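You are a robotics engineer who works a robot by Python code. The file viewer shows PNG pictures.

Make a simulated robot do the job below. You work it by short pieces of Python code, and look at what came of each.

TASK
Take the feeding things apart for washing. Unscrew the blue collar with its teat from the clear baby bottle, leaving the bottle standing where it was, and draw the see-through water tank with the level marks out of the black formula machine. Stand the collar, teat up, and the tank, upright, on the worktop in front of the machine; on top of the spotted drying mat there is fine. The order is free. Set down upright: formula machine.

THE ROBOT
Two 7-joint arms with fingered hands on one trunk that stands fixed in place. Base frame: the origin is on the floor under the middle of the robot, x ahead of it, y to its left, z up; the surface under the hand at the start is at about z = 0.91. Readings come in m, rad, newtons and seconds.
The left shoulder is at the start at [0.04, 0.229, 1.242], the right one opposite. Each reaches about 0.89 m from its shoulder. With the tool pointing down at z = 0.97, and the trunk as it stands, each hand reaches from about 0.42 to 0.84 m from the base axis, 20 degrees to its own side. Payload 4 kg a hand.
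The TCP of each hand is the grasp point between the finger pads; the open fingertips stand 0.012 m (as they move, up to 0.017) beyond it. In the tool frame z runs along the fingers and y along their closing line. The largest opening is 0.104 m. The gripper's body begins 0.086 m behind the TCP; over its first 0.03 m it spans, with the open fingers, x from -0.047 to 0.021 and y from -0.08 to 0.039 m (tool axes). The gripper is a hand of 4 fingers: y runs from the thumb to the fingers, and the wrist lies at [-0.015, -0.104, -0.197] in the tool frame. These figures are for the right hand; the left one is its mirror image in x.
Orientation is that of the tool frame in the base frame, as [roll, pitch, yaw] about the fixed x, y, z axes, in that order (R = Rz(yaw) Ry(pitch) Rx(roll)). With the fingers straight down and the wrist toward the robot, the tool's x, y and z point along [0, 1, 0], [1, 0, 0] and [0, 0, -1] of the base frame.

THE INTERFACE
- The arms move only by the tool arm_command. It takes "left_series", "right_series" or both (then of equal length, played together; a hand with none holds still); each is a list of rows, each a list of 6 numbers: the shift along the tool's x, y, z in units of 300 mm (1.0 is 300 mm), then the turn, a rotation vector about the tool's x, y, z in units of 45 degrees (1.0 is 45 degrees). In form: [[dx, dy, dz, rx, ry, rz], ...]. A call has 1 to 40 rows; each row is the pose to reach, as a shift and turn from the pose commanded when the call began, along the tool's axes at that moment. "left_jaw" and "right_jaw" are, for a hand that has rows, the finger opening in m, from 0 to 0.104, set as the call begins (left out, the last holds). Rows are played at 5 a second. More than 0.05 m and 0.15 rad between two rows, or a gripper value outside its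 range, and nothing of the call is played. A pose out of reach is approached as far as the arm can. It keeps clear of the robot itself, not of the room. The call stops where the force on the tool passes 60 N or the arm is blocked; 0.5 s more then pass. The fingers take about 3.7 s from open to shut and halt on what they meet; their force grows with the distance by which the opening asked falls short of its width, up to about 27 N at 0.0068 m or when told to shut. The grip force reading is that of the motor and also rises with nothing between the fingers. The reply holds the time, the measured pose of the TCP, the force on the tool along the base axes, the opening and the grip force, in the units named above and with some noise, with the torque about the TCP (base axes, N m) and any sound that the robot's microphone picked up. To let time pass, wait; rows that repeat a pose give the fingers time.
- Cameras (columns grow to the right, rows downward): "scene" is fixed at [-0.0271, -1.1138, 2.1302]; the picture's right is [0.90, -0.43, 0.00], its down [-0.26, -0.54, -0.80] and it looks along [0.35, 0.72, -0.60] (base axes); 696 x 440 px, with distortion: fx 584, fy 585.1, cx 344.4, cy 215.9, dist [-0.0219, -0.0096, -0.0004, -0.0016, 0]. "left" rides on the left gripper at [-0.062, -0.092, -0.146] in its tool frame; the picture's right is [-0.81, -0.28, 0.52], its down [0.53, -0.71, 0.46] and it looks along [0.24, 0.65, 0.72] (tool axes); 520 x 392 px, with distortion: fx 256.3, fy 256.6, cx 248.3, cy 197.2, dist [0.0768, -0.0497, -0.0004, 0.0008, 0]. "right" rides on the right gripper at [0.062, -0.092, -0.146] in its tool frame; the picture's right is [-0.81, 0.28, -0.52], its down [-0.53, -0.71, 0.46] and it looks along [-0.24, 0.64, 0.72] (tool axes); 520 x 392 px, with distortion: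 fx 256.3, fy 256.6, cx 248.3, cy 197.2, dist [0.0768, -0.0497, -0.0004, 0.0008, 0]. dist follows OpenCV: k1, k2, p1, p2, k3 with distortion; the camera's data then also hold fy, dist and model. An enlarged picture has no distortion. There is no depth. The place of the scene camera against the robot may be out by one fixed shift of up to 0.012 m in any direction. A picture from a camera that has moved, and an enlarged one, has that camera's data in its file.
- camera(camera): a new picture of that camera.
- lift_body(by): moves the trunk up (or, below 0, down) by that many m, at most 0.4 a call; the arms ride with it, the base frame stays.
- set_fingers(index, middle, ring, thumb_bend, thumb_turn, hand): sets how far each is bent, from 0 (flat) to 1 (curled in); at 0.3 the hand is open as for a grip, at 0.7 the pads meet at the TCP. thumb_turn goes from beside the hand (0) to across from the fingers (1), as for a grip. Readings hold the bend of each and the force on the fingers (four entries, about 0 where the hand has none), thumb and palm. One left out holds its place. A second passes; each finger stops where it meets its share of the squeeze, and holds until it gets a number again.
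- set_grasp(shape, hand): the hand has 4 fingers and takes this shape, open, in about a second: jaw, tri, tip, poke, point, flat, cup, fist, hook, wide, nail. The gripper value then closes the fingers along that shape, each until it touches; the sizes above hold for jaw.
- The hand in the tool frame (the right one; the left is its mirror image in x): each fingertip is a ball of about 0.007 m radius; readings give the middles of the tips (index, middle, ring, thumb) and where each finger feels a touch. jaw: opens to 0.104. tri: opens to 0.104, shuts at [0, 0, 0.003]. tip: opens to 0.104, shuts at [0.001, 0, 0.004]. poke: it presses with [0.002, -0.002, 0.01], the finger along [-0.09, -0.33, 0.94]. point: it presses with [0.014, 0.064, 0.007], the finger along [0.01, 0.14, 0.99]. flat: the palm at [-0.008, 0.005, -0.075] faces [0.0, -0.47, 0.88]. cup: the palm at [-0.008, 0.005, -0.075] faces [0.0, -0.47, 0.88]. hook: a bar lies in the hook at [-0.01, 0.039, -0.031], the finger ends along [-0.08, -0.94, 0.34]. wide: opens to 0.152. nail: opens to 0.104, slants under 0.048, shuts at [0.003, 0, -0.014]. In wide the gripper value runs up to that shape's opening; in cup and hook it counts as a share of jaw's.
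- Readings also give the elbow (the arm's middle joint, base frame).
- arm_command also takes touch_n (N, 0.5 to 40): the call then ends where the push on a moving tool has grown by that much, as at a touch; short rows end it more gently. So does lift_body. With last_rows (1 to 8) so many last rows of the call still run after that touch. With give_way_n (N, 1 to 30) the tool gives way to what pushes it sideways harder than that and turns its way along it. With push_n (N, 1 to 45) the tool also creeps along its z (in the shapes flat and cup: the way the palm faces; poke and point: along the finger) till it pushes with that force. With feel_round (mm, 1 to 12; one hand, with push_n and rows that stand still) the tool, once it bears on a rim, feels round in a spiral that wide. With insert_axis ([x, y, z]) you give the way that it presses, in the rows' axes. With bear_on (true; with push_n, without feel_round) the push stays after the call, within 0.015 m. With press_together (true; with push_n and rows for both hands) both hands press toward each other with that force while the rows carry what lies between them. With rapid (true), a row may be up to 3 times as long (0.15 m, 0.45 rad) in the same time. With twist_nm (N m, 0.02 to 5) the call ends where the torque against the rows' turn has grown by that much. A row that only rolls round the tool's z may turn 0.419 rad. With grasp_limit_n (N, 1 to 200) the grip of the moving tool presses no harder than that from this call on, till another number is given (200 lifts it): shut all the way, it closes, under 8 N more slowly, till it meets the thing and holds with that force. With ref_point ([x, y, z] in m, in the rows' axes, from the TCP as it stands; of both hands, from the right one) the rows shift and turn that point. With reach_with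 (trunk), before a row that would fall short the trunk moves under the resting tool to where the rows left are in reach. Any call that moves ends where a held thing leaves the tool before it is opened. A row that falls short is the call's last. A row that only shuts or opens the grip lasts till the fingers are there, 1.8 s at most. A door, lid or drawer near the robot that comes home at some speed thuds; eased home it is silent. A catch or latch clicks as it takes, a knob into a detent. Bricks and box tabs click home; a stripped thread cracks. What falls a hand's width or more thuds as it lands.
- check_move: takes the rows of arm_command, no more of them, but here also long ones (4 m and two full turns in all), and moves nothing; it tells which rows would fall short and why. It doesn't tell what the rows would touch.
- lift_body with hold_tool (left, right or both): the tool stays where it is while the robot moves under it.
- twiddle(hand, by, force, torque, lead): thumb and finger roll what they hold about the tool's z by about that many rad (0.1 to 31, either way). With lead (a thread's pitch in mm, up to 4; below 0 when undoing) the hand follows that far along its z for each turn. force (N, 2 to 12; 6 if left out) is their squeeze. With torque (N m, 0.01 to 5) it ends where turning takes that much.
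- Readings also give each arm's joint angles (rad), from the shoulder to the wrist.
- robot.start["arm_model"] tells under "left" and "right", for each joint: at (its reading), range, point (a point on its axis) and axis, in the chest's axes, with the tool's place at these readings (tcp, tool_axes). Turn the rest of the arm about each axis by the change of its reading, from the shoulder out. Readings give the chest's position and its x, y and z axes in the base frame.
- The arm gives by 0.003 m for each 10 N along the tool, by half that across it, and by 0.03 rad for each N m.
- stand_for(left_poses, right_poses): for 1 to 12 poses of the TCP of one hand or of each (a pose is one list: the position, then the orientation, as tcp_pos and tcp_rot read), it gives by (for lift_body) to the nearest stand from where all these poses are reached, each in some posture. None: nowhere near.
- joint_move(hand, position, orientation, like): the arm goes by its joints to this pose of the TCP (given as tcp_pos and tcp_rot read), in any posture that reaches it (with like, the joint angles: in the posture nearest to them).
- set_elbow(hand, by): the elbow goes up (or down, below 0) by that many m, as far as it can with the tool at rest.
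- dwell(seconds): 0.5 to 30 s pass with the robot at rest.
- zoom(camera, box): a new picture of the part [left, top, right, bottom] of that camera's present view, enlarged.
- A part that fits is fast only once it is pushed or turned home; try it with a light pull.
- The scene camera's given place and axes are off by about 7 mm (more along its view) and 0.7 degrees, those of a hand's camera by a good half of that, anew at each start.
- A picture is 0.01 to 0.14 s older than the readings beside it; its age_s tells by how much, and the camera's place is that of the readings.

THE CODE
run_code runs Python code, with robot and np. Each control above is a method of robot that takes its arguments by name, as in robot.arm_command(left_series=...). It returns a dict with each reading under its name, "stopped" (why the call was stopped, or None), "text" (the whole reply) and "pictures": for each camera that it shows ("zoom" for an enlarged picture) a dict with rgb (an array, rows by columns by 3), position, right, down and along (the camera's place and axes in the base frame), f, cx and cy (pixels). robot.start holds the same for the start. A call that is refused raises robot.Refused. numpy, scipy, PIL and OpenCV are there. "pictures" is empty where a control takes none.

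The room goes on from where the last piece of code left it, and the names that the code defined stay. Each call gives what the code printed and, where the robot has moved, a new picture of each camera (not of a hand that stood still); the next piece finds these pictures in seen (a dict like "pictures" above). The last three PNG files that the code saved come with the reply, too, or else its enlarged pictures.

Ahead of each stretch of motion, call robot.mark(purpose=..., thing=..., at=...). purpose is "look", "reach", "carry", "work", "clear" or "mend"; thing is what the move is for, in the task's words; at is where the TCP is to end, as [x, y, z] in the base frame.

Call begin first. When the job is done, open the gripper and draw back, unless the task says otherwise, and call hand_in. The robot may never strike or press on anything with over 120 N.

Request:
begin()

```text
The code runs in /workdir/runs/start0.
clock: 0.0
left_tcp_pos: [0.5392, 0.3087, 1.4239]
left_tcp_rot: [-3.141, 0.001, 1.571]
left_contact_force: [1.1, 0.1, -1.0]
left_ft_torque: [0.01, 0.02, 0.03]
left_gripper_width: 0.104
left_gripper_force: 0.1
left_shape: jaw
left_bend: [0.3, 0.3, 0.3, 0.3, 0.97]
left_finger forces: [0.0, 0.1, 0.1, 0.0, 0.1, 0.0]
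left_fingertips: [[-0.0064, 0.0575, 0.0026], [0.0112, 0.0589, 0.004], [0.0274, 0.0596, -0.0003], [0.0004, -0.0597, 0.002]]
left_joint angles: [1.986, 0.75, -0.927, 1.403, 1.292, -2.002, 0.532]
left_elbow: [0.2798, 0.4454, 1.3667]
right_tcp_pos: [0.4504, -0.0579, 1.4888]
right_tcp_rot: [3.14, 0.002, 1.57]
right_contact_force: [-0.4, -0.1, -0.2]
right_ft_torque: [-0.01, 0.01, 0.01]
right_gripper_width: 0.104
right_gripper_force: 0.0
right_shape: jaw
right_bend: [0.3, 0.3, 0.3, 0.3, 0.97]
right_finger forces: [0.0, 0.0, 0.0, 0.0, 0.0, 0.0]
right_fingertips: [[0.0056, 0.0578, 0.0032], [-0.0104, 0.0593, 0.0036], [-0.0285, 0.0593, -0.0003], [0.0004, -0.0584, 0.0016]]
right_joint angles: [2.532, 0.358, -1.494, 1.356, -1.33, 1.806, -2.103]
right_elbow: [0.229, -0.3216, 1.5181]
trunk travel left (down, up): [-0.447, 0.06]
chest position: [0.0168, 0.0001, 1.2424]
chest axes: [[0.9999, -0.0002, -0.0136], [0.0002, 1.0, 0.0], [0.0136, 0.0, 0.9999]]
at 0 s; pictures: scene, right, left
```

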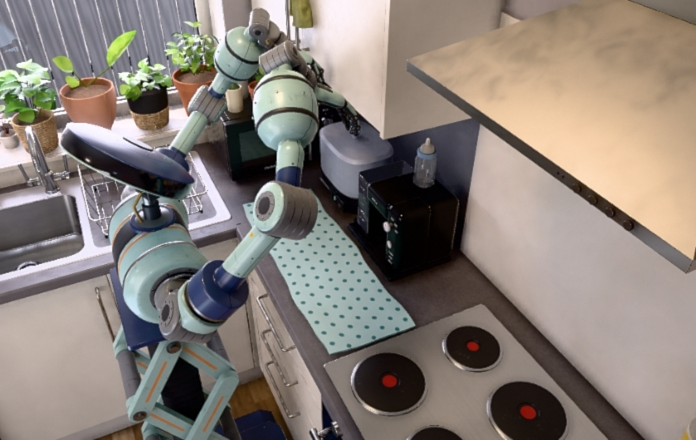

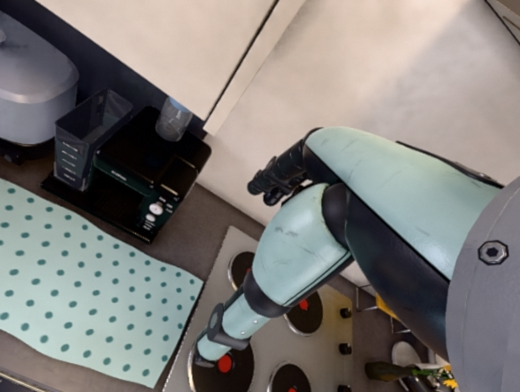

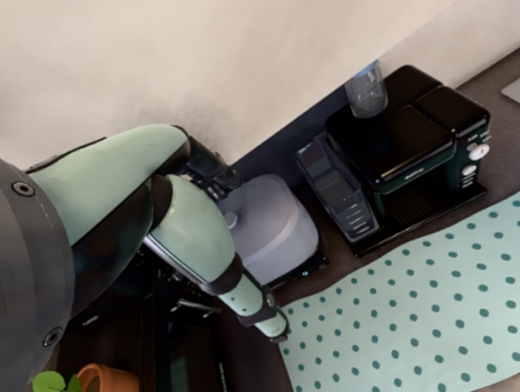

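```python
from PIL import Image
import json
def save(p, name, scale=1):
    im = Image.fromarray(np.asarray(p['rgb']).astype(np.uint8))
    if scale!=1: im = im.resize((int(im.width*scale), int(im.height*scale)), Image.LANCZOS)
    im.save(name)
print(robot.start.keys())
print(robot.start['arm_model'])
for k,p in robot.start['pictures'].items():
    print(k, {a:(b if a!='rgb' else b.shape) for a,b in p.items()})
z1 = robot.zoom(camera='scene', box=[310,110,490,290])['pictures']['zoom']
print({a:(b if a!='rgb' else b.shape) for a,b in z1.items()})
save(z1,'z1.png')
z2 = robot.zoom(camera='right', box=[20,70,230,260])['pictures']['zoom']; save(z2,'z2.png')
z3 = robot.zoom(camera='left', box=[280,50,510,270])['pictures']['zoom']; save(z3,'z3.png')
```

```text
dict_keys(['stopped', 'text', 'clock', 'left_tcp_pos', 'left_tcp_rot', 'left_contact_force', 'left_ft_torque', 'left_gripper_width', 'left_gripper_force', 'left_shape', 'left_bend', 'left_finger forces', 'left_fingertips', 'left_joint angles', 'left_elbow', 'right_tcp_pos', 'right_tcp_rot', 'right_contact_force', 'right_ft_torque', 'right_gripper_width', 'right_gripper_force', 'right_shape', 'right_bend', 'right_finger forces', 'right_fingertips', 'right_joint angles', 'right_elbow', 'trunk travel left (down, up)', 'chest position', 'chest axes', 'pictures', 'arm_model'])
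{'left': {'at': [1.98566, 0.75067, -0.92642, 1.40394, 1.29102, -2.00137, 0.53302], 'range': [[-1.15192, 2.96706], [-0.40143, 2.56563], [-2.56563, 2.56563], [0.03491, 2.51327], [-2.86234, 2.86234], [-2.00713, 2.00713], [-3.00197, 3.00197]], 'point': [[0.0232, 0.1579, 0.0007], [0.0231, 0.2289, 0.0007], [0.0919, 0.2994, 0.0321], [0.2598, 0.4461, 0.1289], [0.3142, 0.4228, 0.2161], [0.39, 0.3234, 0.3905], [0.4243, 0.3235, 0.3474]], 'axis': [[0.0, -1.0, 0.0], [-0.4155, 0.0, 0.9096], [-0.6651, -0.6822, -0.3038], [0.7049, -0.4392, -0.557], [-0.3536, 0.4632, -0.8127], [-0.3964, -0.8611, -0.3183], [-0.6223, -0.0029, 0.7828]], 'slides': [False, False, False, False, False, False, False], 'tcp': [0.4996, 0.309, 0.1959], 'tool_axes': [[-0.0016, 1.0, 0.0025], [0.9997, 0.0015, 0.0259], [0.0259, 0.0025, -0.9997]]}, 'right': {'at': [2.53247, 0.35762, -1.4933, 1.35612, -1.32942, 1.80642, -2.10312], 'range': [[-1.15192, 2.96706], [-0.40143, 2.56563], [-2.56563, 2.56563], [0.03491, 2.51327], [-2.86234, 2.86234], [-2.00713, 2.00713], [-3.00197, 3.00197]], 'point': [[0.0232, -0.1579, 0.0007], [0.0232, -0.2289, 0.0007], [0.0775, -0.2651, 0.0808], [0.2082, -0.3211, 0.2779], [0.2473, -0.253, 0.3483], [0.2989, -0.0732, 0.4534], [0.3332, -0.0733, 0.4104]], 'axis': [[0.0, -1.0, 0.0], [0.8278, 0.0, -0.561], [0.5255, -0.3501, 0.7754], [-0.8405, -0.0726, 0.5369], [0.2406, 0.8379, 0.4899], [-0.6722, 0.5079, -0.5386], [0.6246, -0.0014, -0.7809]], 'slides': [False, False, False, False, False, False, False], 'tcp': [0.409, -0.0585, 0.2592], 'tool_axes': [[0.0013, 1.0, -0.0008], [0.9996, -0.0012, 0.0289], [0.0289, -0.0009, -0.9996]]}}
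scene {'position': array([-0.0271, -1.1138,  2.1302]), 'right': array([ 0.901 , -0.4338,  0.    ]), 'down': array([-0.2617, -0.5436, -0.7975]), 'along': array([ 0.346 ,  0.7186, -0.6033]), 'f': 584.0, 'cx': 344.4, 'cy': 215.9, 'fy': 585.1, 'dist': array([-0.0219, -0.0096, -0.0004, -0.0016,  0.    ]), 'model': 'radial', 'age_s': 0.072, 'rgb': (440, 696, 3)}
right {'position': array([0.357 , 0.0042, 1.6365]), 'right': array([ 0.2733, -0.8111,  0.5171]), 'down': array([-0.7151, -0.5309, -0.4547]), 'along': array([ 0.6434, -0.2455, -0.7251]), 'f': 256.3, 'cx': 248.3, 'cy': 197.2, 'fy': 256.6, 'dist': array([ 0.0768, -0.0497, -0.0004,  0.0008,  0.    ]), 'model': 'radial', 'age_s': 0.027, 'rgb': (392, 520, 3)}
left {'position': array([0.448 , 0.246 , 1.5698]), 'right': array([-0.274 , -0.8101, -0.5184]), 'down': array([-0.7146,  0.5323, -0.4539]), 'along': array([ 0.6435,  0.2461, -0.7248]), 'f': 256.3, 'cx': 248.3, 'cy': 197.2, 'fy': 256.6, 'dist': array([ 0.0768, -0.0497, -0.0004,  0.0008,  0.    ]), 'model': 'radial', 'age_s': 0.048, 'rgb': (392, 520, 3)}
{'position': array([-0.0271, -1.1138,  2.1302]), 'right': array([ 0.901 , -0.4338,  0.    ]), 'down': array([-0.2617, -0.5436, -0.7975]), 'along': array([ 0.346 ,  0.7186, -0.6033]), 'f': 1428.2, 'cx': 211.3, 'cy': 259.1, 'age_s': 0.072, 'rgb': (441, 696, 3)}
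at 0 s; pictures: z1.png, z2.png, z3.png
```

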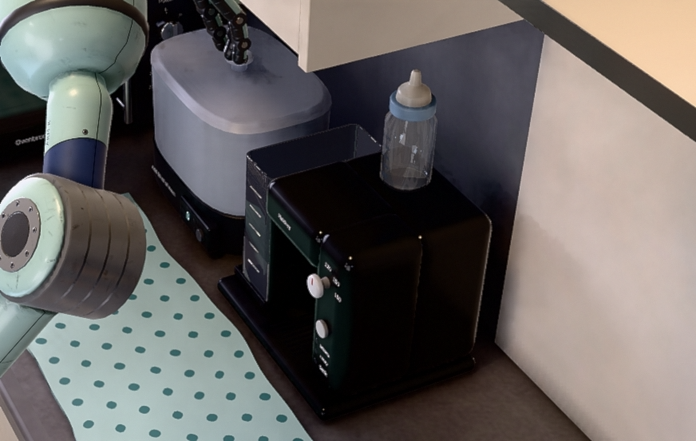

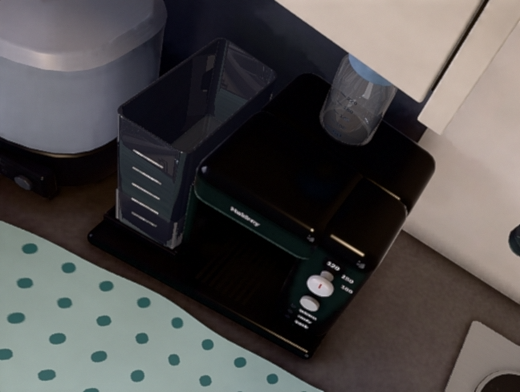

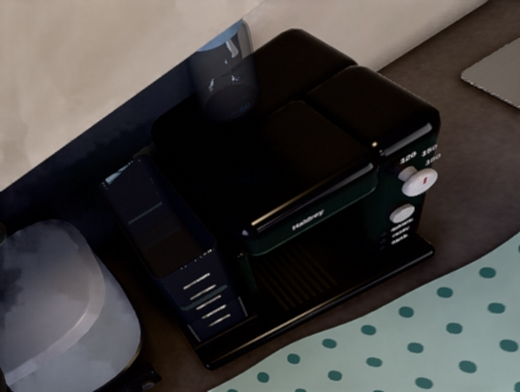

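```python
import cv2
def bright(p, name, g=0.5, scale=2):
    a = np.asarray(p['rgb']).astype(np.float32)/255
    a = (a**g*255).astype(np.uint8)
    im = Image.fromarray(a).resize((int(a.shape[1]*scale), int(a.shape[0]*scale)), Image.LANCZOS)
    im.save(name)
def zoom(cam, box):
    return robot.zoom(camera=cam, box=box)['pictures']['zoom']
def ray(p,u,v):
    f=p['f']; fy=p.get('fy',f)
    if 'dist' in p and p['dist'] is not None:
        K=np.array([[f,0,p['cx']],[0,fy,p['cy']],[0,0,1.]])
        x,y=cv2.undistortPoints(np.array([[[u,v]]],float),K,np.array(p['dist'],float))[0,0]
    else:
        x=(u-p['cx'])/f; y=(v-p['cy'])/fy
    d=np.array(p['right'])*x+np.array(p['down'])*y+np.array(p['along'])
    return np.array(p['position']), d/np.linalg.norm(d)
def proj(p,P):
    P=np.atleast_2d(np.array(P,float))-np.array(p['position'])
    c=np.stack([P@np.array(p['right']),P@np.array(p['down']),P@np.array(p['along'])],1)
    f=p['f']; fy=p.get('fy',f)
    K=np.array([[f,0,p['cx']],[0,fy,p['cy']],[0,0,1.]])
    d=np.array(p['dist'],float) if 'dist' in p and p['dist'] is not None else np.zeros(5)
    return cv2.projectPoints(c,np.zeros(3),np.zeros(3),K,d)[0][:,0]
def tri(*obs):
    A=np.zeros((3,3)); b=np.zeros(3); rs=[]
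    for p,u,v in obs:
        o,d=ray(p,u,v); M=np.eye(3)-np.outer(d,d); A+=M; b+=M@o; rs.append((o,M))
    X=np.linalg.solve(A,b)
    return X.round(4), [round(float(np.linalg.norm(M@(X-o))),4) for o,M in rs]
def onz(p,u,v,z):
    o,d=ray(p,u,v); return (o+d*(z-o[2])/d[2]).round(4)
S0=robot.start['pictures']
za=zoom('scene',[345,130,461,246]); bright(za,'za.png',0.55)
zb=zoom('right',[40,80,160,200]); bright(zb,'zb.png',0.55)
zc=zoom('left',[285,125,405,265]); bright(zc,'zc.png',0.5)
```

```text
at 0 s; pictures: za.png, zb.png, zc.png
```

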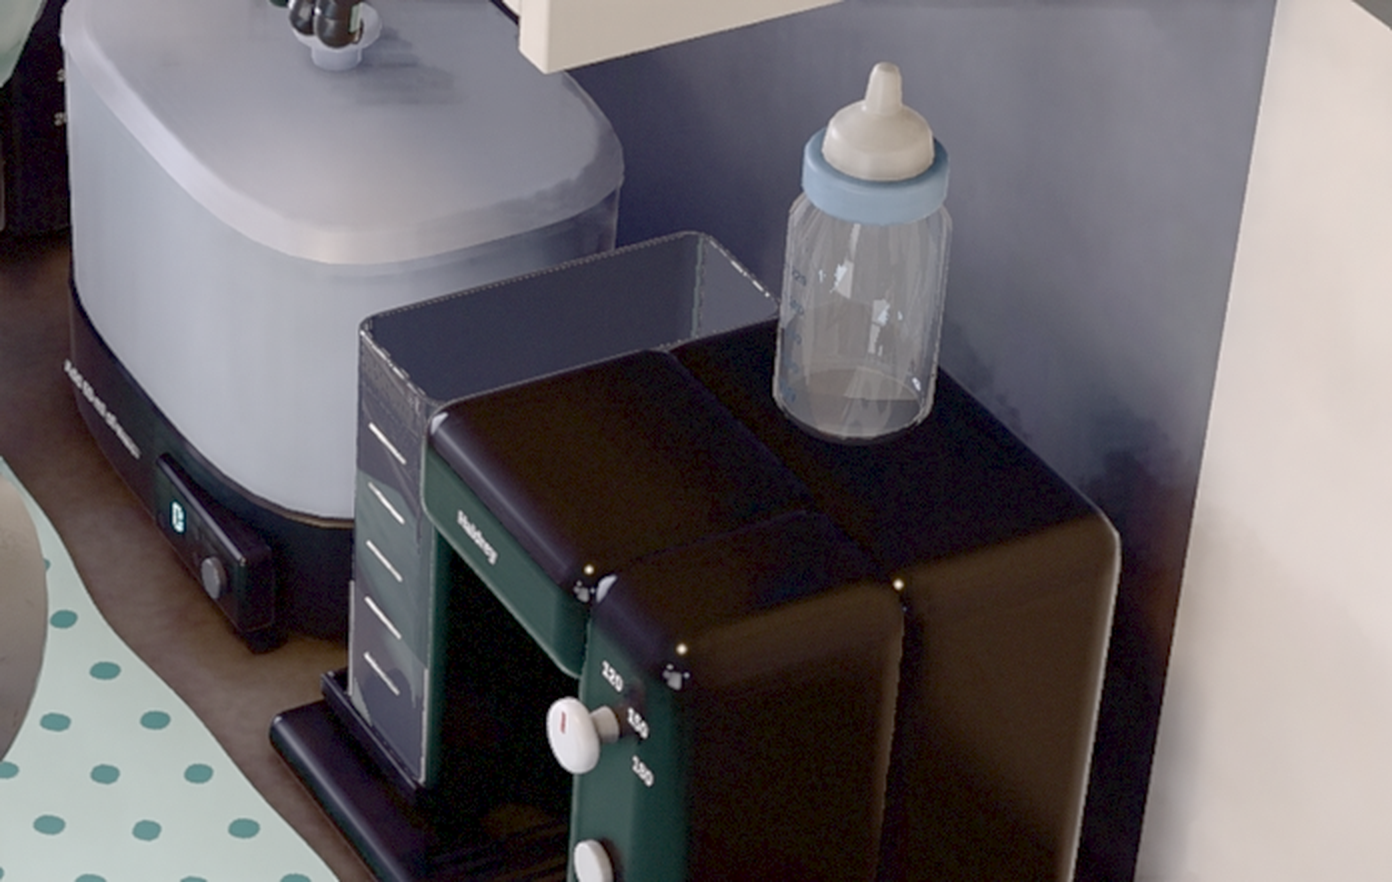

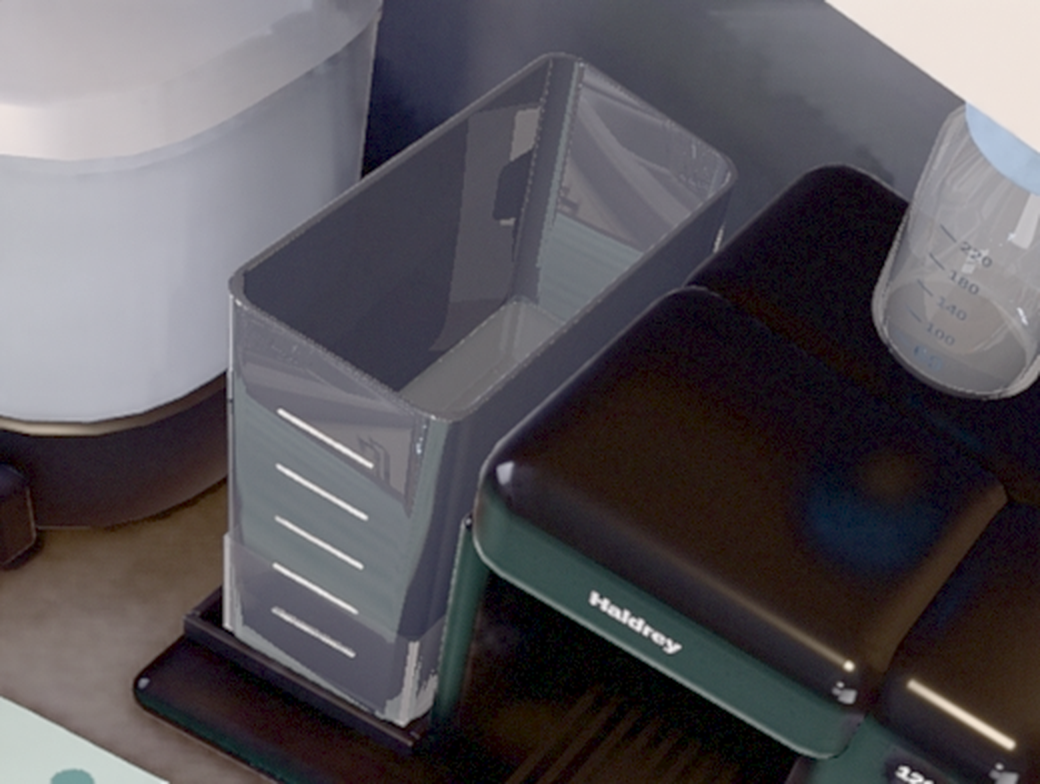

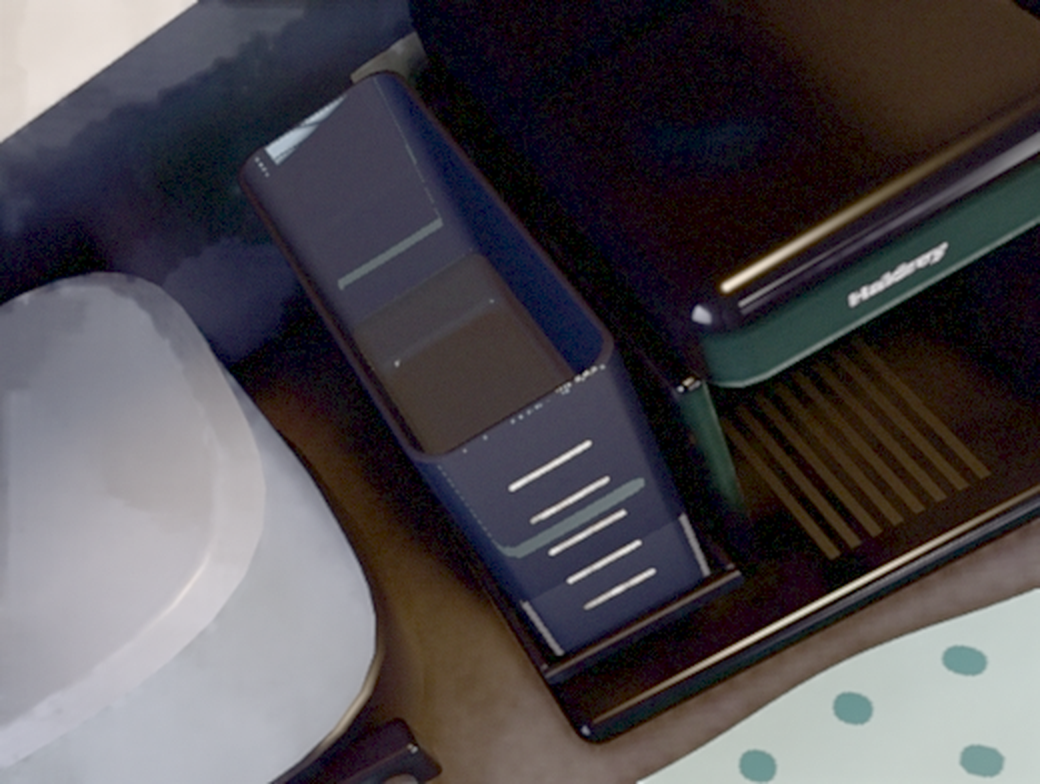

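```python
def T2(*obs): return tri(*[(p,(u+0.5)/2-0.5,(v+0.5)/2-0.5) for p,u,v in obs])
print('mark top L',T2((za,371,424),(zb,279,410),(zc,511,489)), T2((zb,279,410),(zc,511,489)))
print('mark top R',T2((za,405,462),(zb,372,466),(zc,591,443)), T2((zb,372,466),(zc,591,443)))
print('mark bot L',T2((za,365,653),(zb,274,610),(zc,586,607)))
print('mark bot R',T2((za,398,693),(zb,354,655),(zc,654,571)))
print('FL',T2((za,362,325),(zb,232,283),(zc,425,461)))
print('FR',T2((zb,447,423),(zc,613,352)))
print('BL',T2((za,697,232),(zb,556,53),(zc,239,172)))
print('BR',T2((zb,737,170),(zc,385,70)))
print('socket FL top',T2((za,325,677),(zb,187,617),(zc,546,674)))
print('socket FR top',T2((za,418,795),(zb,413,741),(zc,738,570)))
print('base FL',T2((za,274,722),(zb,140,683),(zc,586,733)))
zd=zoom('scene',[385,125,465,200]); bright(zd,'za.png',0.7)
ze=zoom('right',[135,80,225,165]); bright(ze,'zb.png',0.55)
zf=zoom('left',[325,50,415,135]); bright(zf,'zc.png',0.5)
```

```text
mark top L (array([0.6863, 0.2396, 1.0985]), [0.0071, 0.0051, 0.012]) (array([0.6868, 0.2386, 1.1047]), [0.0084, 0.0084])
mark top R (array([0.6865, 0.2094, 1.0979]), [0.007, 0.0052, 0.012]) (array([0.6874, 0.2088, 1.1034]), [0.0085, 0.0085])
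mark bot L (array([0.6862, 0.2395, 0.9786]), [0.0073, 0.0066, 0.0137])
mark bot R (array([0.6868, 0.2099, 0.9771]), [0.0071, 0.0064, 0.0134])
FL (array([0.6911, 0.2581, 1.1365]), [0.008, 0.0041, 0.0114])
FR (array([0.6916, 0.19  , 1.1404]), [0.0083, 0.0083])
BL (array([0.8469, 0.2577, 1.1387]), [0.0051, 0.0051, 0.0096])
BR (array([0.85  , 0.1901, 1.1409]), [0.0071, 0.0071])
socket FL top (array([0.682 , 0.2685, 0.9472]), [0.0075, 0.0069, 0.0142])
socket FR top (array([0.6835, 0.1816, 0.9438]), [0.0081, 0.0066, 0.0143])
base FL (array([0.6578, 0.2683, 0.9303]), [0.0082, 0.0068, 0.0147])
at 0 s; pictures: za.png, zb.png, zc.png
```

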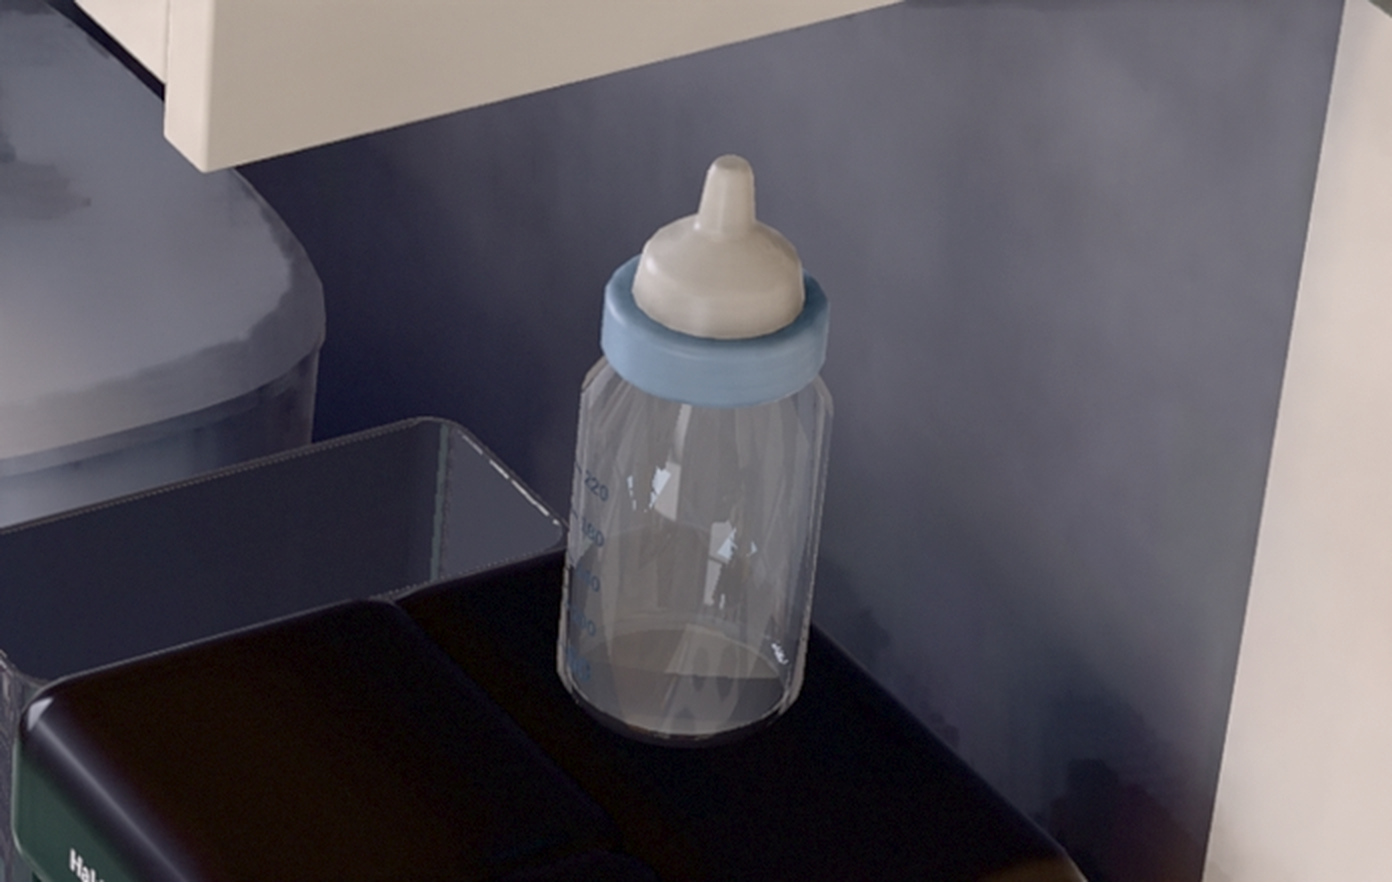

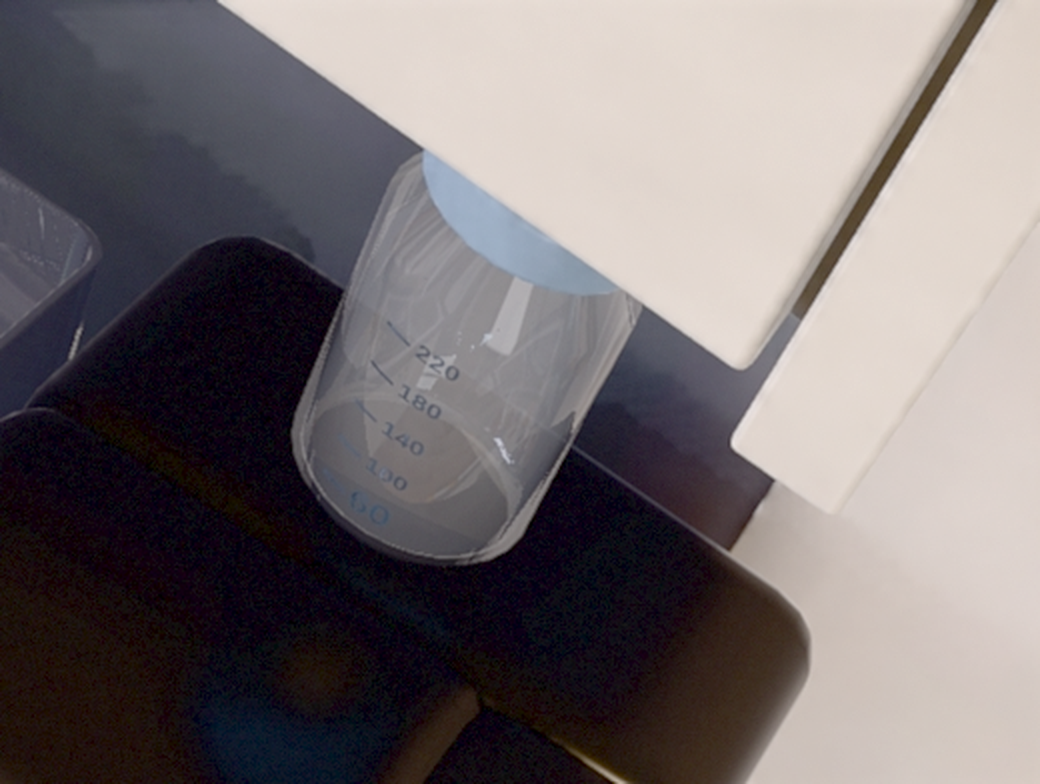

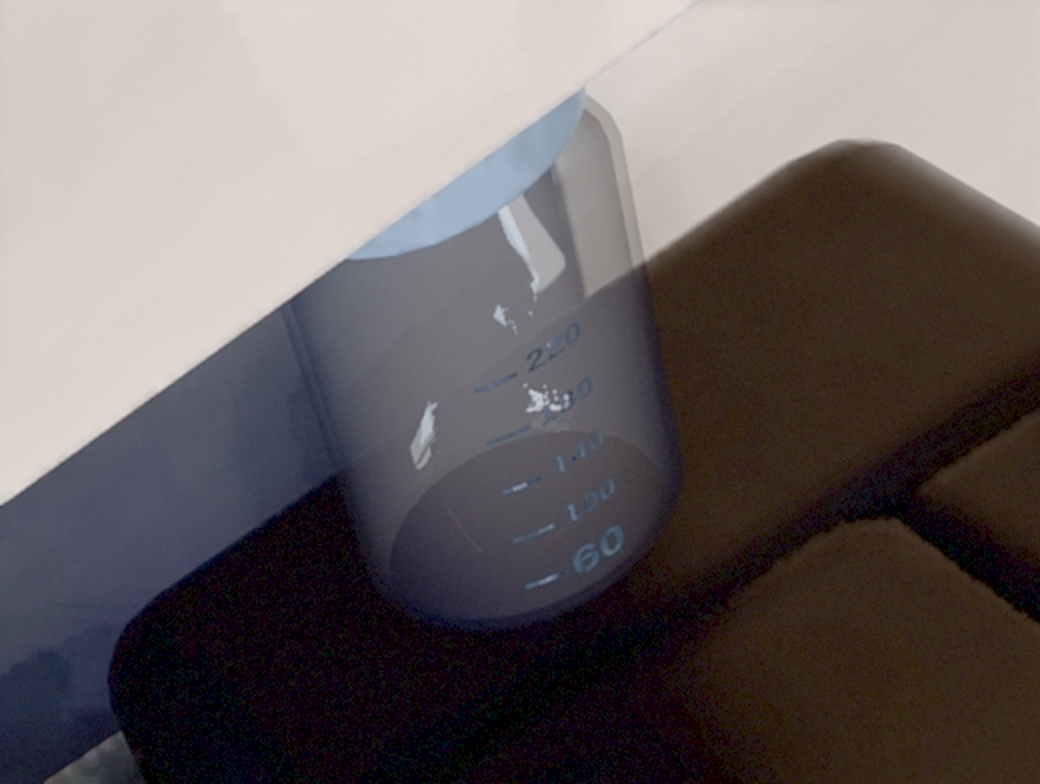

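```python
print('220 txt',T2((zd,596,487),(ze,437,363),(zf,553,347)))
print('60 txt',T2((zd,580,667),(ze,369,508),(zf,598,549)))
print('bottle base c',T2((zd,680,676),(ze,412,478),(zf,532,530)))
print('cab corner',T2((zd,205,172),(ze,835,514)))
print('cab corner2',T2((zd,165,135),(ze,733,445)))
zg=zoom('scene',[230,180,450,370]); bright(zg,'za.png',0.8)
zh=zoom('right',[0,150,260,392]); bright(zh,'zb.png',0.8)
zi=zoom('left',[260,170,520,392]); bright(zi,'zc.png',0.8)
```

```text
220 txt (array([0.7893, 0.0903, 1.2272]), [0.006, 0.0035, 0.0095])
60 txt (array([0.7897, 0.0904, 1.1738]), [0.0063, 0.0042, 0.0104])
bottle base c (array([0.8185, 0.0899, 1.1611]), [0.0042, 0.0041, 0.0083])
cab corner (array([ 6.1870e-01, -5.0000e-04,  1.4018e+00]), [0.0025, 0.0025])
cab corner2 (array([0.618 , 0.0162, 1.4024]), [0.0024, 0.0024])
at 0 s; pictures: za.png, zb.png, zc.png
```

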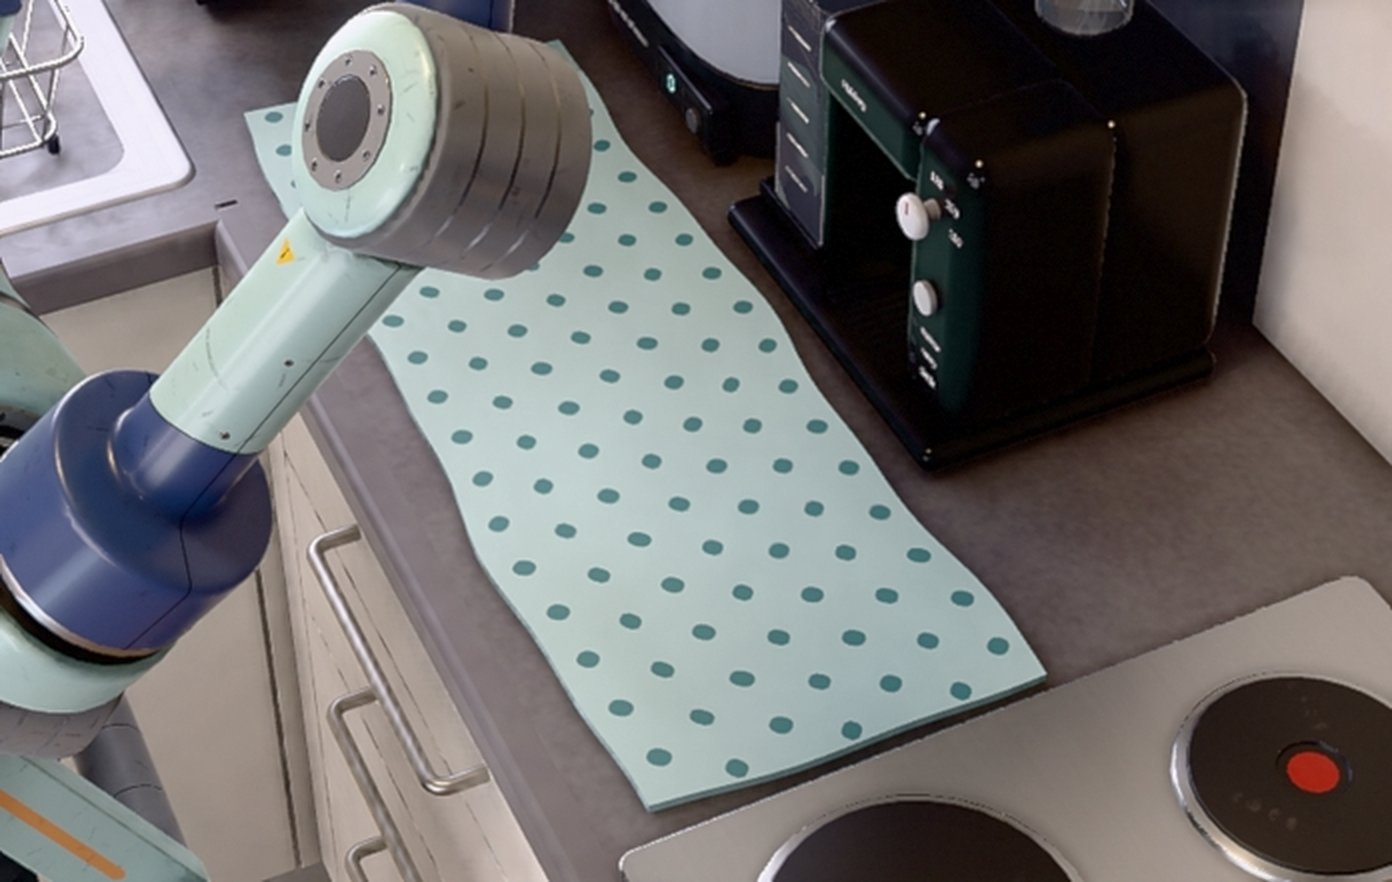

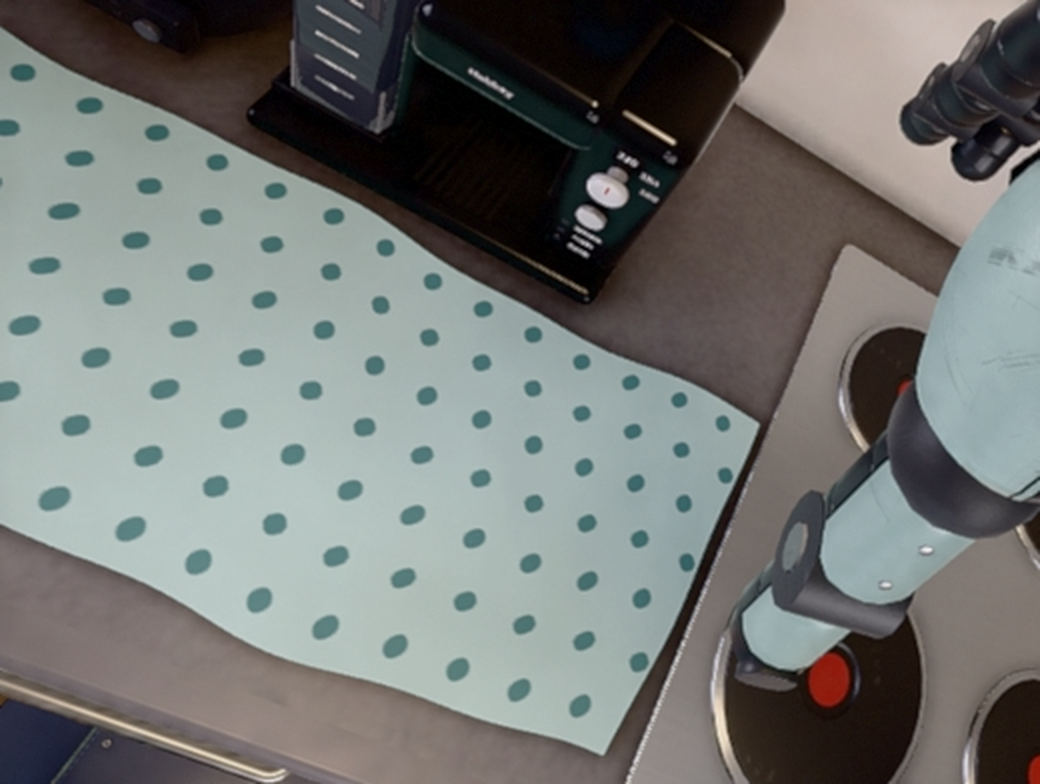

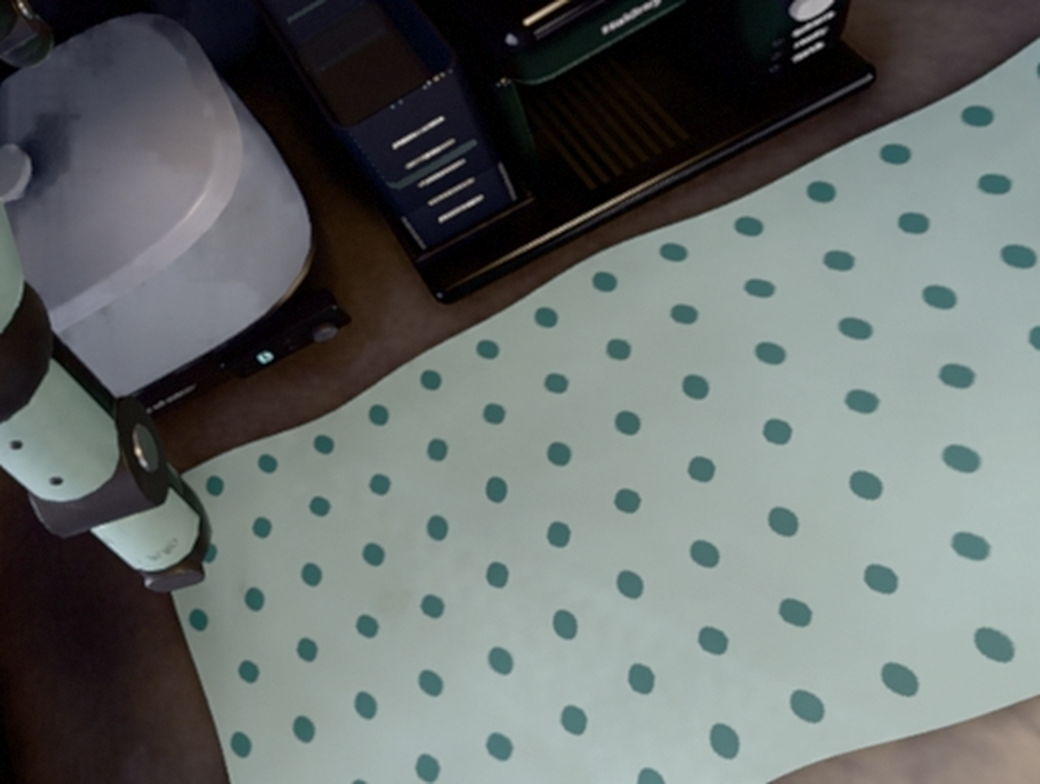

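```python
from scipy import ndimage as ndi
from scipy.spatial.transform import Rotation as Rot
from scipy.optimize import least_squares
def dots(p, amin=20, amax=600):
    a=np.asarray(p['rgb']).astype(float)
    g=a[...,0]
    bg=ndi.median_filter(g,size=35)
    gg=a[...,1]
    m=(g<0.7*bg)&(bg>70)&(gg>g*1.25)&(gg>45)
    lab,n=ndi.label(m); out=[]
    for i,s in enumerate(ndi.find_objects(lab)):
        mm=lab==i+1; A=mm.sum()
        if A<amin or A>amax: continue
        if s[0].start==0 or s[1].start==0 or s[0].stop==g.shape[0] or s[1].stop==g.shape[1]: continue
        ring=ndi.binary_dilation(mm,iterations=4)&~ndi.binary_dilation(mm,iterations=2)
        if (g[ring]>0.8*bg[ring]).mean()<0.95: continue
        y,x=ndi.center_of_mass(mm); out.append((x,y))
    return np.array(out)
D={k:(p,dots(p)) for k,p in [('scene',zg),('right',zh),('left',zi)]}
import matplotlib
```

```text
Traceback (most recent call last):
  File "code5", line 21, in <module>
    import matplotlib
ModuleNotFoundError: No module named 'matplotlib'
at 0 s; pictures: none, as the robot has not moved
```

```python
img=np.full((700,1500,3),255,np.uint8)
W={}
for (k,(p,d)),c in zip(D.items(),[(255,0,0),(0,160,0),(0,0,255)]):
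    P=np.array([onz(p,u,v,0.913) for u,v in d]); W[k]=P
    print(k,len(P),P.min(0),P.max(0))
    for X in P: cv2.circle(img,(int((0.55-X[1])*1800),int((0.7-X[0])*1800)),5,c,-1)
Image.fromarray(img).save('za.png')
```

```text
scene 82 [ 0.3833 -0.1704  0.913 ] [0.6173 0.5393 0.913 ]
right 78 [ 0.3809 -0.1725  0.913 ] [0.6173 0.3967 0.913 ]
left 71 [ 0.4129 -0.0483  0.913 ] [0.6395 0.5191 0.913 ]
at 0 s; pictures: za.png
```

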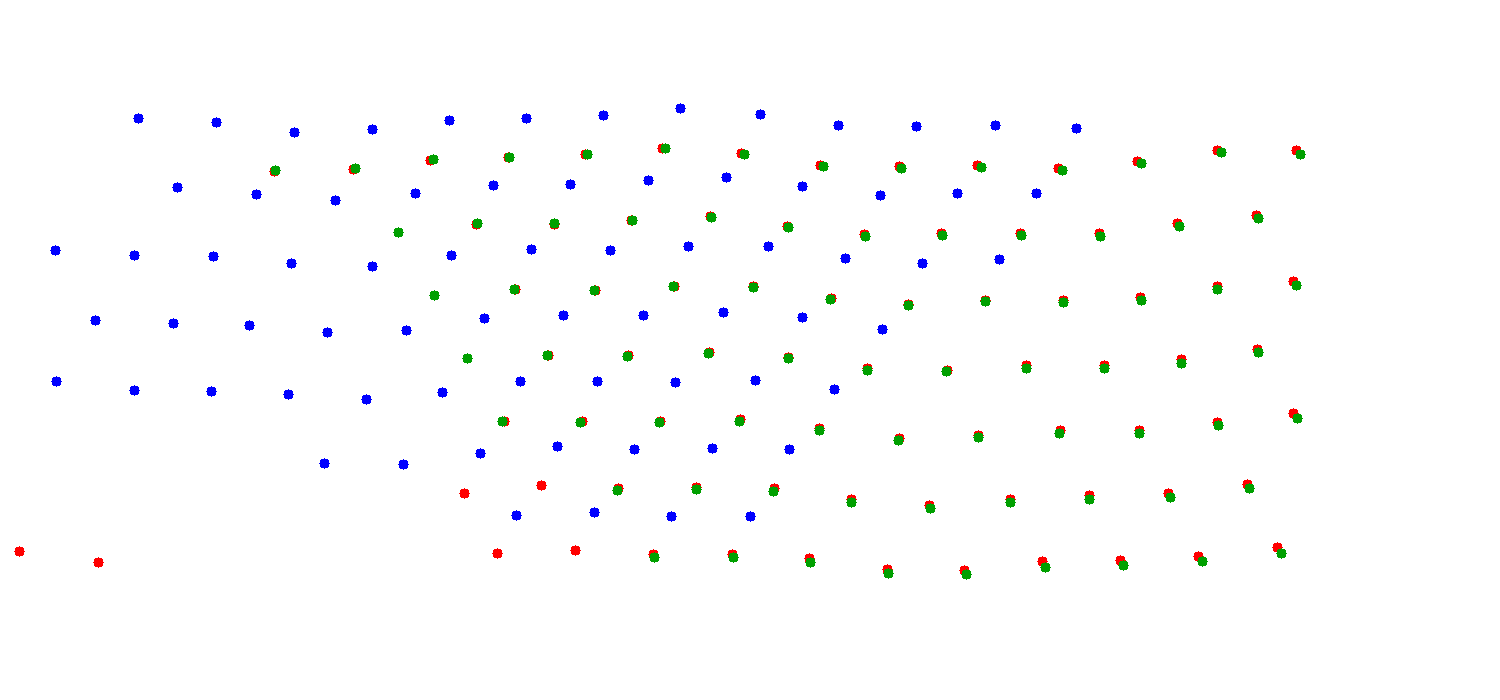

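```python
for p in (za,zd,zg,z1,S0['scene']): p['cam']='scene'
for p in (zb,ze,zh,z2,S0['right']): p['cam']='right'
for p in (zc,zf,zi,z3,S0['left']): p['cam']='left'
def zoom(cam, box):
    p=robot.zoom(camera=cam, box=box)['pictures']['zoom']; p['cam']=cam; return p
CAL={k:np.zeros(6) for k in ('scene','right','left')}
def corr(p,cal=None):
    c=(cal or CAL)[p['cam']]
    R=np.stack([p['right'],p['down'],p['along']],1)
    R2=R@Rot.from_rotvec(c[3:]).as_matrix()
    q=dict(p); q['position']=np.array(p['position'])+R@c[:3]; q['right'],q['down'],q['along']=R2.T
    return q
h=lambda u:(u+0.5)/2-0.5
tracks=[]
for i,X in enumerate(W['scene']):
    t=[(zg,*D['scene'][1][i])]
    d=np.linalg.norm(W['right']-X,axis=1)
    if d.min()<0.008: t.append((zh,*D['right'][1][d.argmin()]))
    d=np.linalg.norm(W['left']-[0.022,-0.01,0]-X,axis=1)
    if d.min()<0.008: t.append((zi,*D['left'][1][d.argmin()]))
    if len(t)>1: tracks.append(('dot',t))
man={'mtl':((za,371,424),(zb,279,410),(zc,511,489)),'mtr':((za,405,462),(zb,372,466),(zc,591,443)),
'mbl':((za,365,653),(zb,274,610),(zc,586,607)),'mbr':((za,398,693),(zb,354,655),(zc,654,571)),
'220':((zd,596,487),(ze,437,363),(zf,553,347)),'60':((zd,580,667),(ze,369,508),(zf,598,549)),
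'cab':((zd,205,172),(ze,835,514)),'cab2':((zd,165,135),(ze,733,445))}
for k,t in man.items(): tracks.append((k,[(p,h(u),h(v)) for p,u,v in t]))
def tri_raw(obs):
    A=np.zeros((3,3)); b=np.zeros(3); rs=[]
    for p,u,v in obs:
        o,d=ray(p,u,v); M=np.eye(3)-np.outer(d,d); A+=M; b+=M@o; rs.append((o,M))
    X=np.linalg.solve(A,b); return X,np.concatenate([M@(X-o) for o,M in rs])
def res(x):
    cal={'scene':x[:6],'right':x[6:12],'left':x[12:18]}
    cache={}; r=[]
    for k,t in tracks:
        ob=[]
        for p,u,v in t:
            if id(p) not in cache: cache[id(p)]=corr(p,cal)
            ob.append((cache[id(p)],u,v))
        X,e=tri_raw(ob); r+=list(e/(0.001 if k=='dot' else 0.0005))
        if k=='dot': r.append((X[2]-x[18])/0.002)
    r+=list(x[:3]/0.008)+list(x[3:6]/0.008)+list(x[6:9]/0.003)+list(x[9:12]/0.006)+list(x[12:15]/0.003)+list(x[15:18]/0.006)+[(x[18]-0.913)/0.004]
    return np.array(r)
x0=np.zeros(19); x0[18]=0.913
s=least_squares(res,x0,x_scale=0.01); print(s.x.round(4), s.cost)
CAL={'scene':s.x[:6],'right':s.x[6:12],'left':s.x[12:18]}
def T2(*obs): return tri(*[(corr(p),h(u),h(v)) for p,u,v in obs])
for k,t in man.items(): print(k,T2(*t))
print('FL',T2((za,362,325),(zb,232,283),(zc,425,461)))
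print('FR',T2((zb,447,423),(zc,613,352)))
print('BL',T2((za,697,232),(zb,556,53),(zc,239,172)))
print('BR',T2((zb,737,170),(zc,385,70)))
print('socket FL top',T2((za,325,677),(zb,187,617),(zc,546,674)))
print('socket FR top',T2((za,418,795),(zb,413,741),(zc,738,570)))
print('base FL',T2((za,274,722),(zb,140,683),(zc,586,733)))
print('bottle base c',T2((zd,680,676),(ze,412,478),(zf,532,530)))
print('base FR',T2((zg,928,458),(zh,590,294),(zi,870,72)))
print('knob',T2((zg,908,213),(zh,606,191)))
print(np.round([tri(*[(corr(p),u,v) for p,u,v in t])[0][2] for k,t in tracks if k=='dot'],3))
```

```text
[ 1.500e-03 -7.700e-03 -3.900e-03 -3.500e-03  6.100e-03  4.000e-04
 -2.000e-04 -2.000e-04  6.000e-03  9.300e-03  9.000e-03  5.000e-04
 -1.200e-03  2.400e-03 -4.500e-03 -6.900e-03  2.400e-03  7.700e-03
  9.137e-01] 16.401972783217406
mtl (array([0.6948, 0.24  , 1.0919]), [0.0, 0.0001, 0.0001])
mtr (array([0.6947, 0.2092, 1.0919]), [0.0001, 0.0002, 0.0])
mbl (array([0.6944, 0.2398, 0.9718]), [0.0002, 0.0003, 0.0002])
mbr (array([0.6947, 0.2096, 0.9708]), [0.0003, 0.0003, 0.0005])
220 (array([0.7983, 0.088 , 1.2231]), [0.0001, 0.0002, 0.0001])
60 (array([0.7986, 0.0883, 1.1692]), [0.0001, 0.0001, 0.0])
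cab (array([ 0.6285, -0.0023,  1.4014]), [0.0001, 0.0001])
cab2 (array([0.6278, 0.0145, 1.4018]), [0.0, 0.0])
FL (array([0.7003, 0.2591, 1.1296]), [0.0011, 0.0012, 0.0004])
FR (array([0.6984, 0.1899, 1.1303]), [0.0004, 0.0004])
BL (array([0.8603, 0.2596, 1.13  ]), [0.0009, 0.0009, 0.0008])
BR (array([0.8616, 0.19  , 1.1298]), [0.0005, 0.0005])
socket FL top (array([0.6903, 0.2692, 0.9399]), [0.0001, 0.0002, 0.0002])
socket FR top (array([0.691 , 0.181 , 0.9378]), [0.0008, 0.0012, 0.0006])
base FL (array([0.6656, 0.2688, 0.9235]), [0.0006, 0.0005, 0.0001])
bottle base c (array([0.8279, 0.0878, 1.1562]), [0.0019, 0.0006, 0.0024])
base FR (array([ 0.6662, -0.0209,  0.9233]), [0.0011, 0.0023, 0.0012])
knob (array([0.6604, 0.0133, 1.1028]), [0.0002, 0.0002])
[0.914 0.914 0.913 0.915 0.914 0.915 0.913 0.914 0.914 0.913 0.913 0.913
 0.915 0.913 0.914 0.915 0.914 0.913 0.913 0.913 0.914 0.915 0.915 0.913
 0.913 0.913 0.913 0.914 0.914 0.915 0.914 0.913 0.913 0.913 0.913 0.914
 0.915 0.913 0.913 0.913 0.914 0.913 0.914 0.915 0.913 0.913 0.913 0.913
 0.913 0.914 0.915 0.914 0.913 0.913 0.913 0.913 0.915 0.915 0.914 0.913
 0.913 0.913 0.913 0.915 0.915 0.913 0.913 0.913 0.912 0.914 0.914 0.915
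 0.914 0.913 0.913 0.914 0.915 0.914 0.914 0.915]
at 0 s; pictures: none, as the robot has not moved
```

```python
def overlay(p,name,curves,g=0.6,scale=2):
    a=np.asarray(p['rgb']).astype(np.float32)/255
    a=cv2.resize((a**g*255).astype(np.uint8),None,fx=scale,fy=scale,interpolation=cv2.INTER_CUBIC)
    q=corr(p)
    for C in curves:
        uv=(proj(q,C)+0.5)*scale-0.5
        if len(uv)==1: cv2.circle(a,tuple(int(round(t)) for t in uv[0]),4,(255,255,0),1,cv2.LINE_AA)
        else: cv2.polylines(a,[np.round(uv*16).astype(np.int32)],False,(255,0,0),1,cv2.LINE_AA,4)
    Image.fromarray(a).save(name)
def circ(c,z,r): 
    t=np.linspace(0,2*np.pi,60); return np.stack([c[0]+r*np.cos(t),c[1]+r*np.sin(t),z+0*t],1)
def onaxis(p,u,v,c):
    o,d=ray(corr(p),h(u),h(v)); t=((np.array(c[:2])-o[:2])@d[:2])/(d[:2]@d[:2]); return (o+t*d).round(4)
B=np.array([0.829,0.088])
for n,u,v in [('tip',731,165),('collar top L',605,293),('collar top R',829,305),('collar bot L',601,335),('collar bot R',826,347),('body L',570,520),('body R',818,540),('base L',557,665),('base R',803,678)]:
    X=onaxis(zd,u,v,B); print(n,X,np.linalg.norm(X[:2]-B).round(4))
cs=[circ(B,1.152,0.029),circ(B,1.245,0.031),circ(B,1.257,0.0275),circ(B,1.274,0.0275),[[*B,1.318]]]
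overlay(zd,'za.png',cs); overlay(ze,'zb.png',cs); overlay(zf,'zc.png',cs)
print('wall',onz(corr(zg),h(1255),h(322),0.91), 'machine back',onz(corr(zg),h(1213),h(372),0.91))
print('mat', onz(corr(zg),h(1046),h(677),0.913),onz(corr(zg),h(648),h(806),0.913),onz(corr(zg),h(245),h(113),0.913))
print('counter edge', onz(corr(zg),h(218),h(220),0.91), onz(corr(zg),h(560),h(800),0.91))
```

```text
tip [0.8288 0.0881 1.3066] 0.0002
collar top L [0.8062 0.1036 1.2683] 0.0276
collar top R [0.8507 0.072  1.2704] 0.027
collar bot L [0.8062 0.1036 1.2562] 0.0276
collar bot R [0.851  0.0717 1.2584] 0.0274
body L [0.8032 0.1055 1.2018] 0.0312
body R [0.8538 0.0696 1.2026] 0.0309
base L [0.8033 0.1055 1.1578] 0.0311
base R [0.854  0.0694 1.1609] 0.0312
wall [0.9456 0.0104 0.91  ] machine back [ 0.8894 -0.0205  0.91  ]
mat [ 0.6407 -0.2087  0.913 ] [ 0.3851 -0.1931  0.913 ] [0.3884 0.5485 0.913 ]
counter edge [0.3302 0.4344 0.91  ] [ 0.3426 -0.1649  0.91  ]
at 0 s; pictures: za.png, zb.png, zc.png
```

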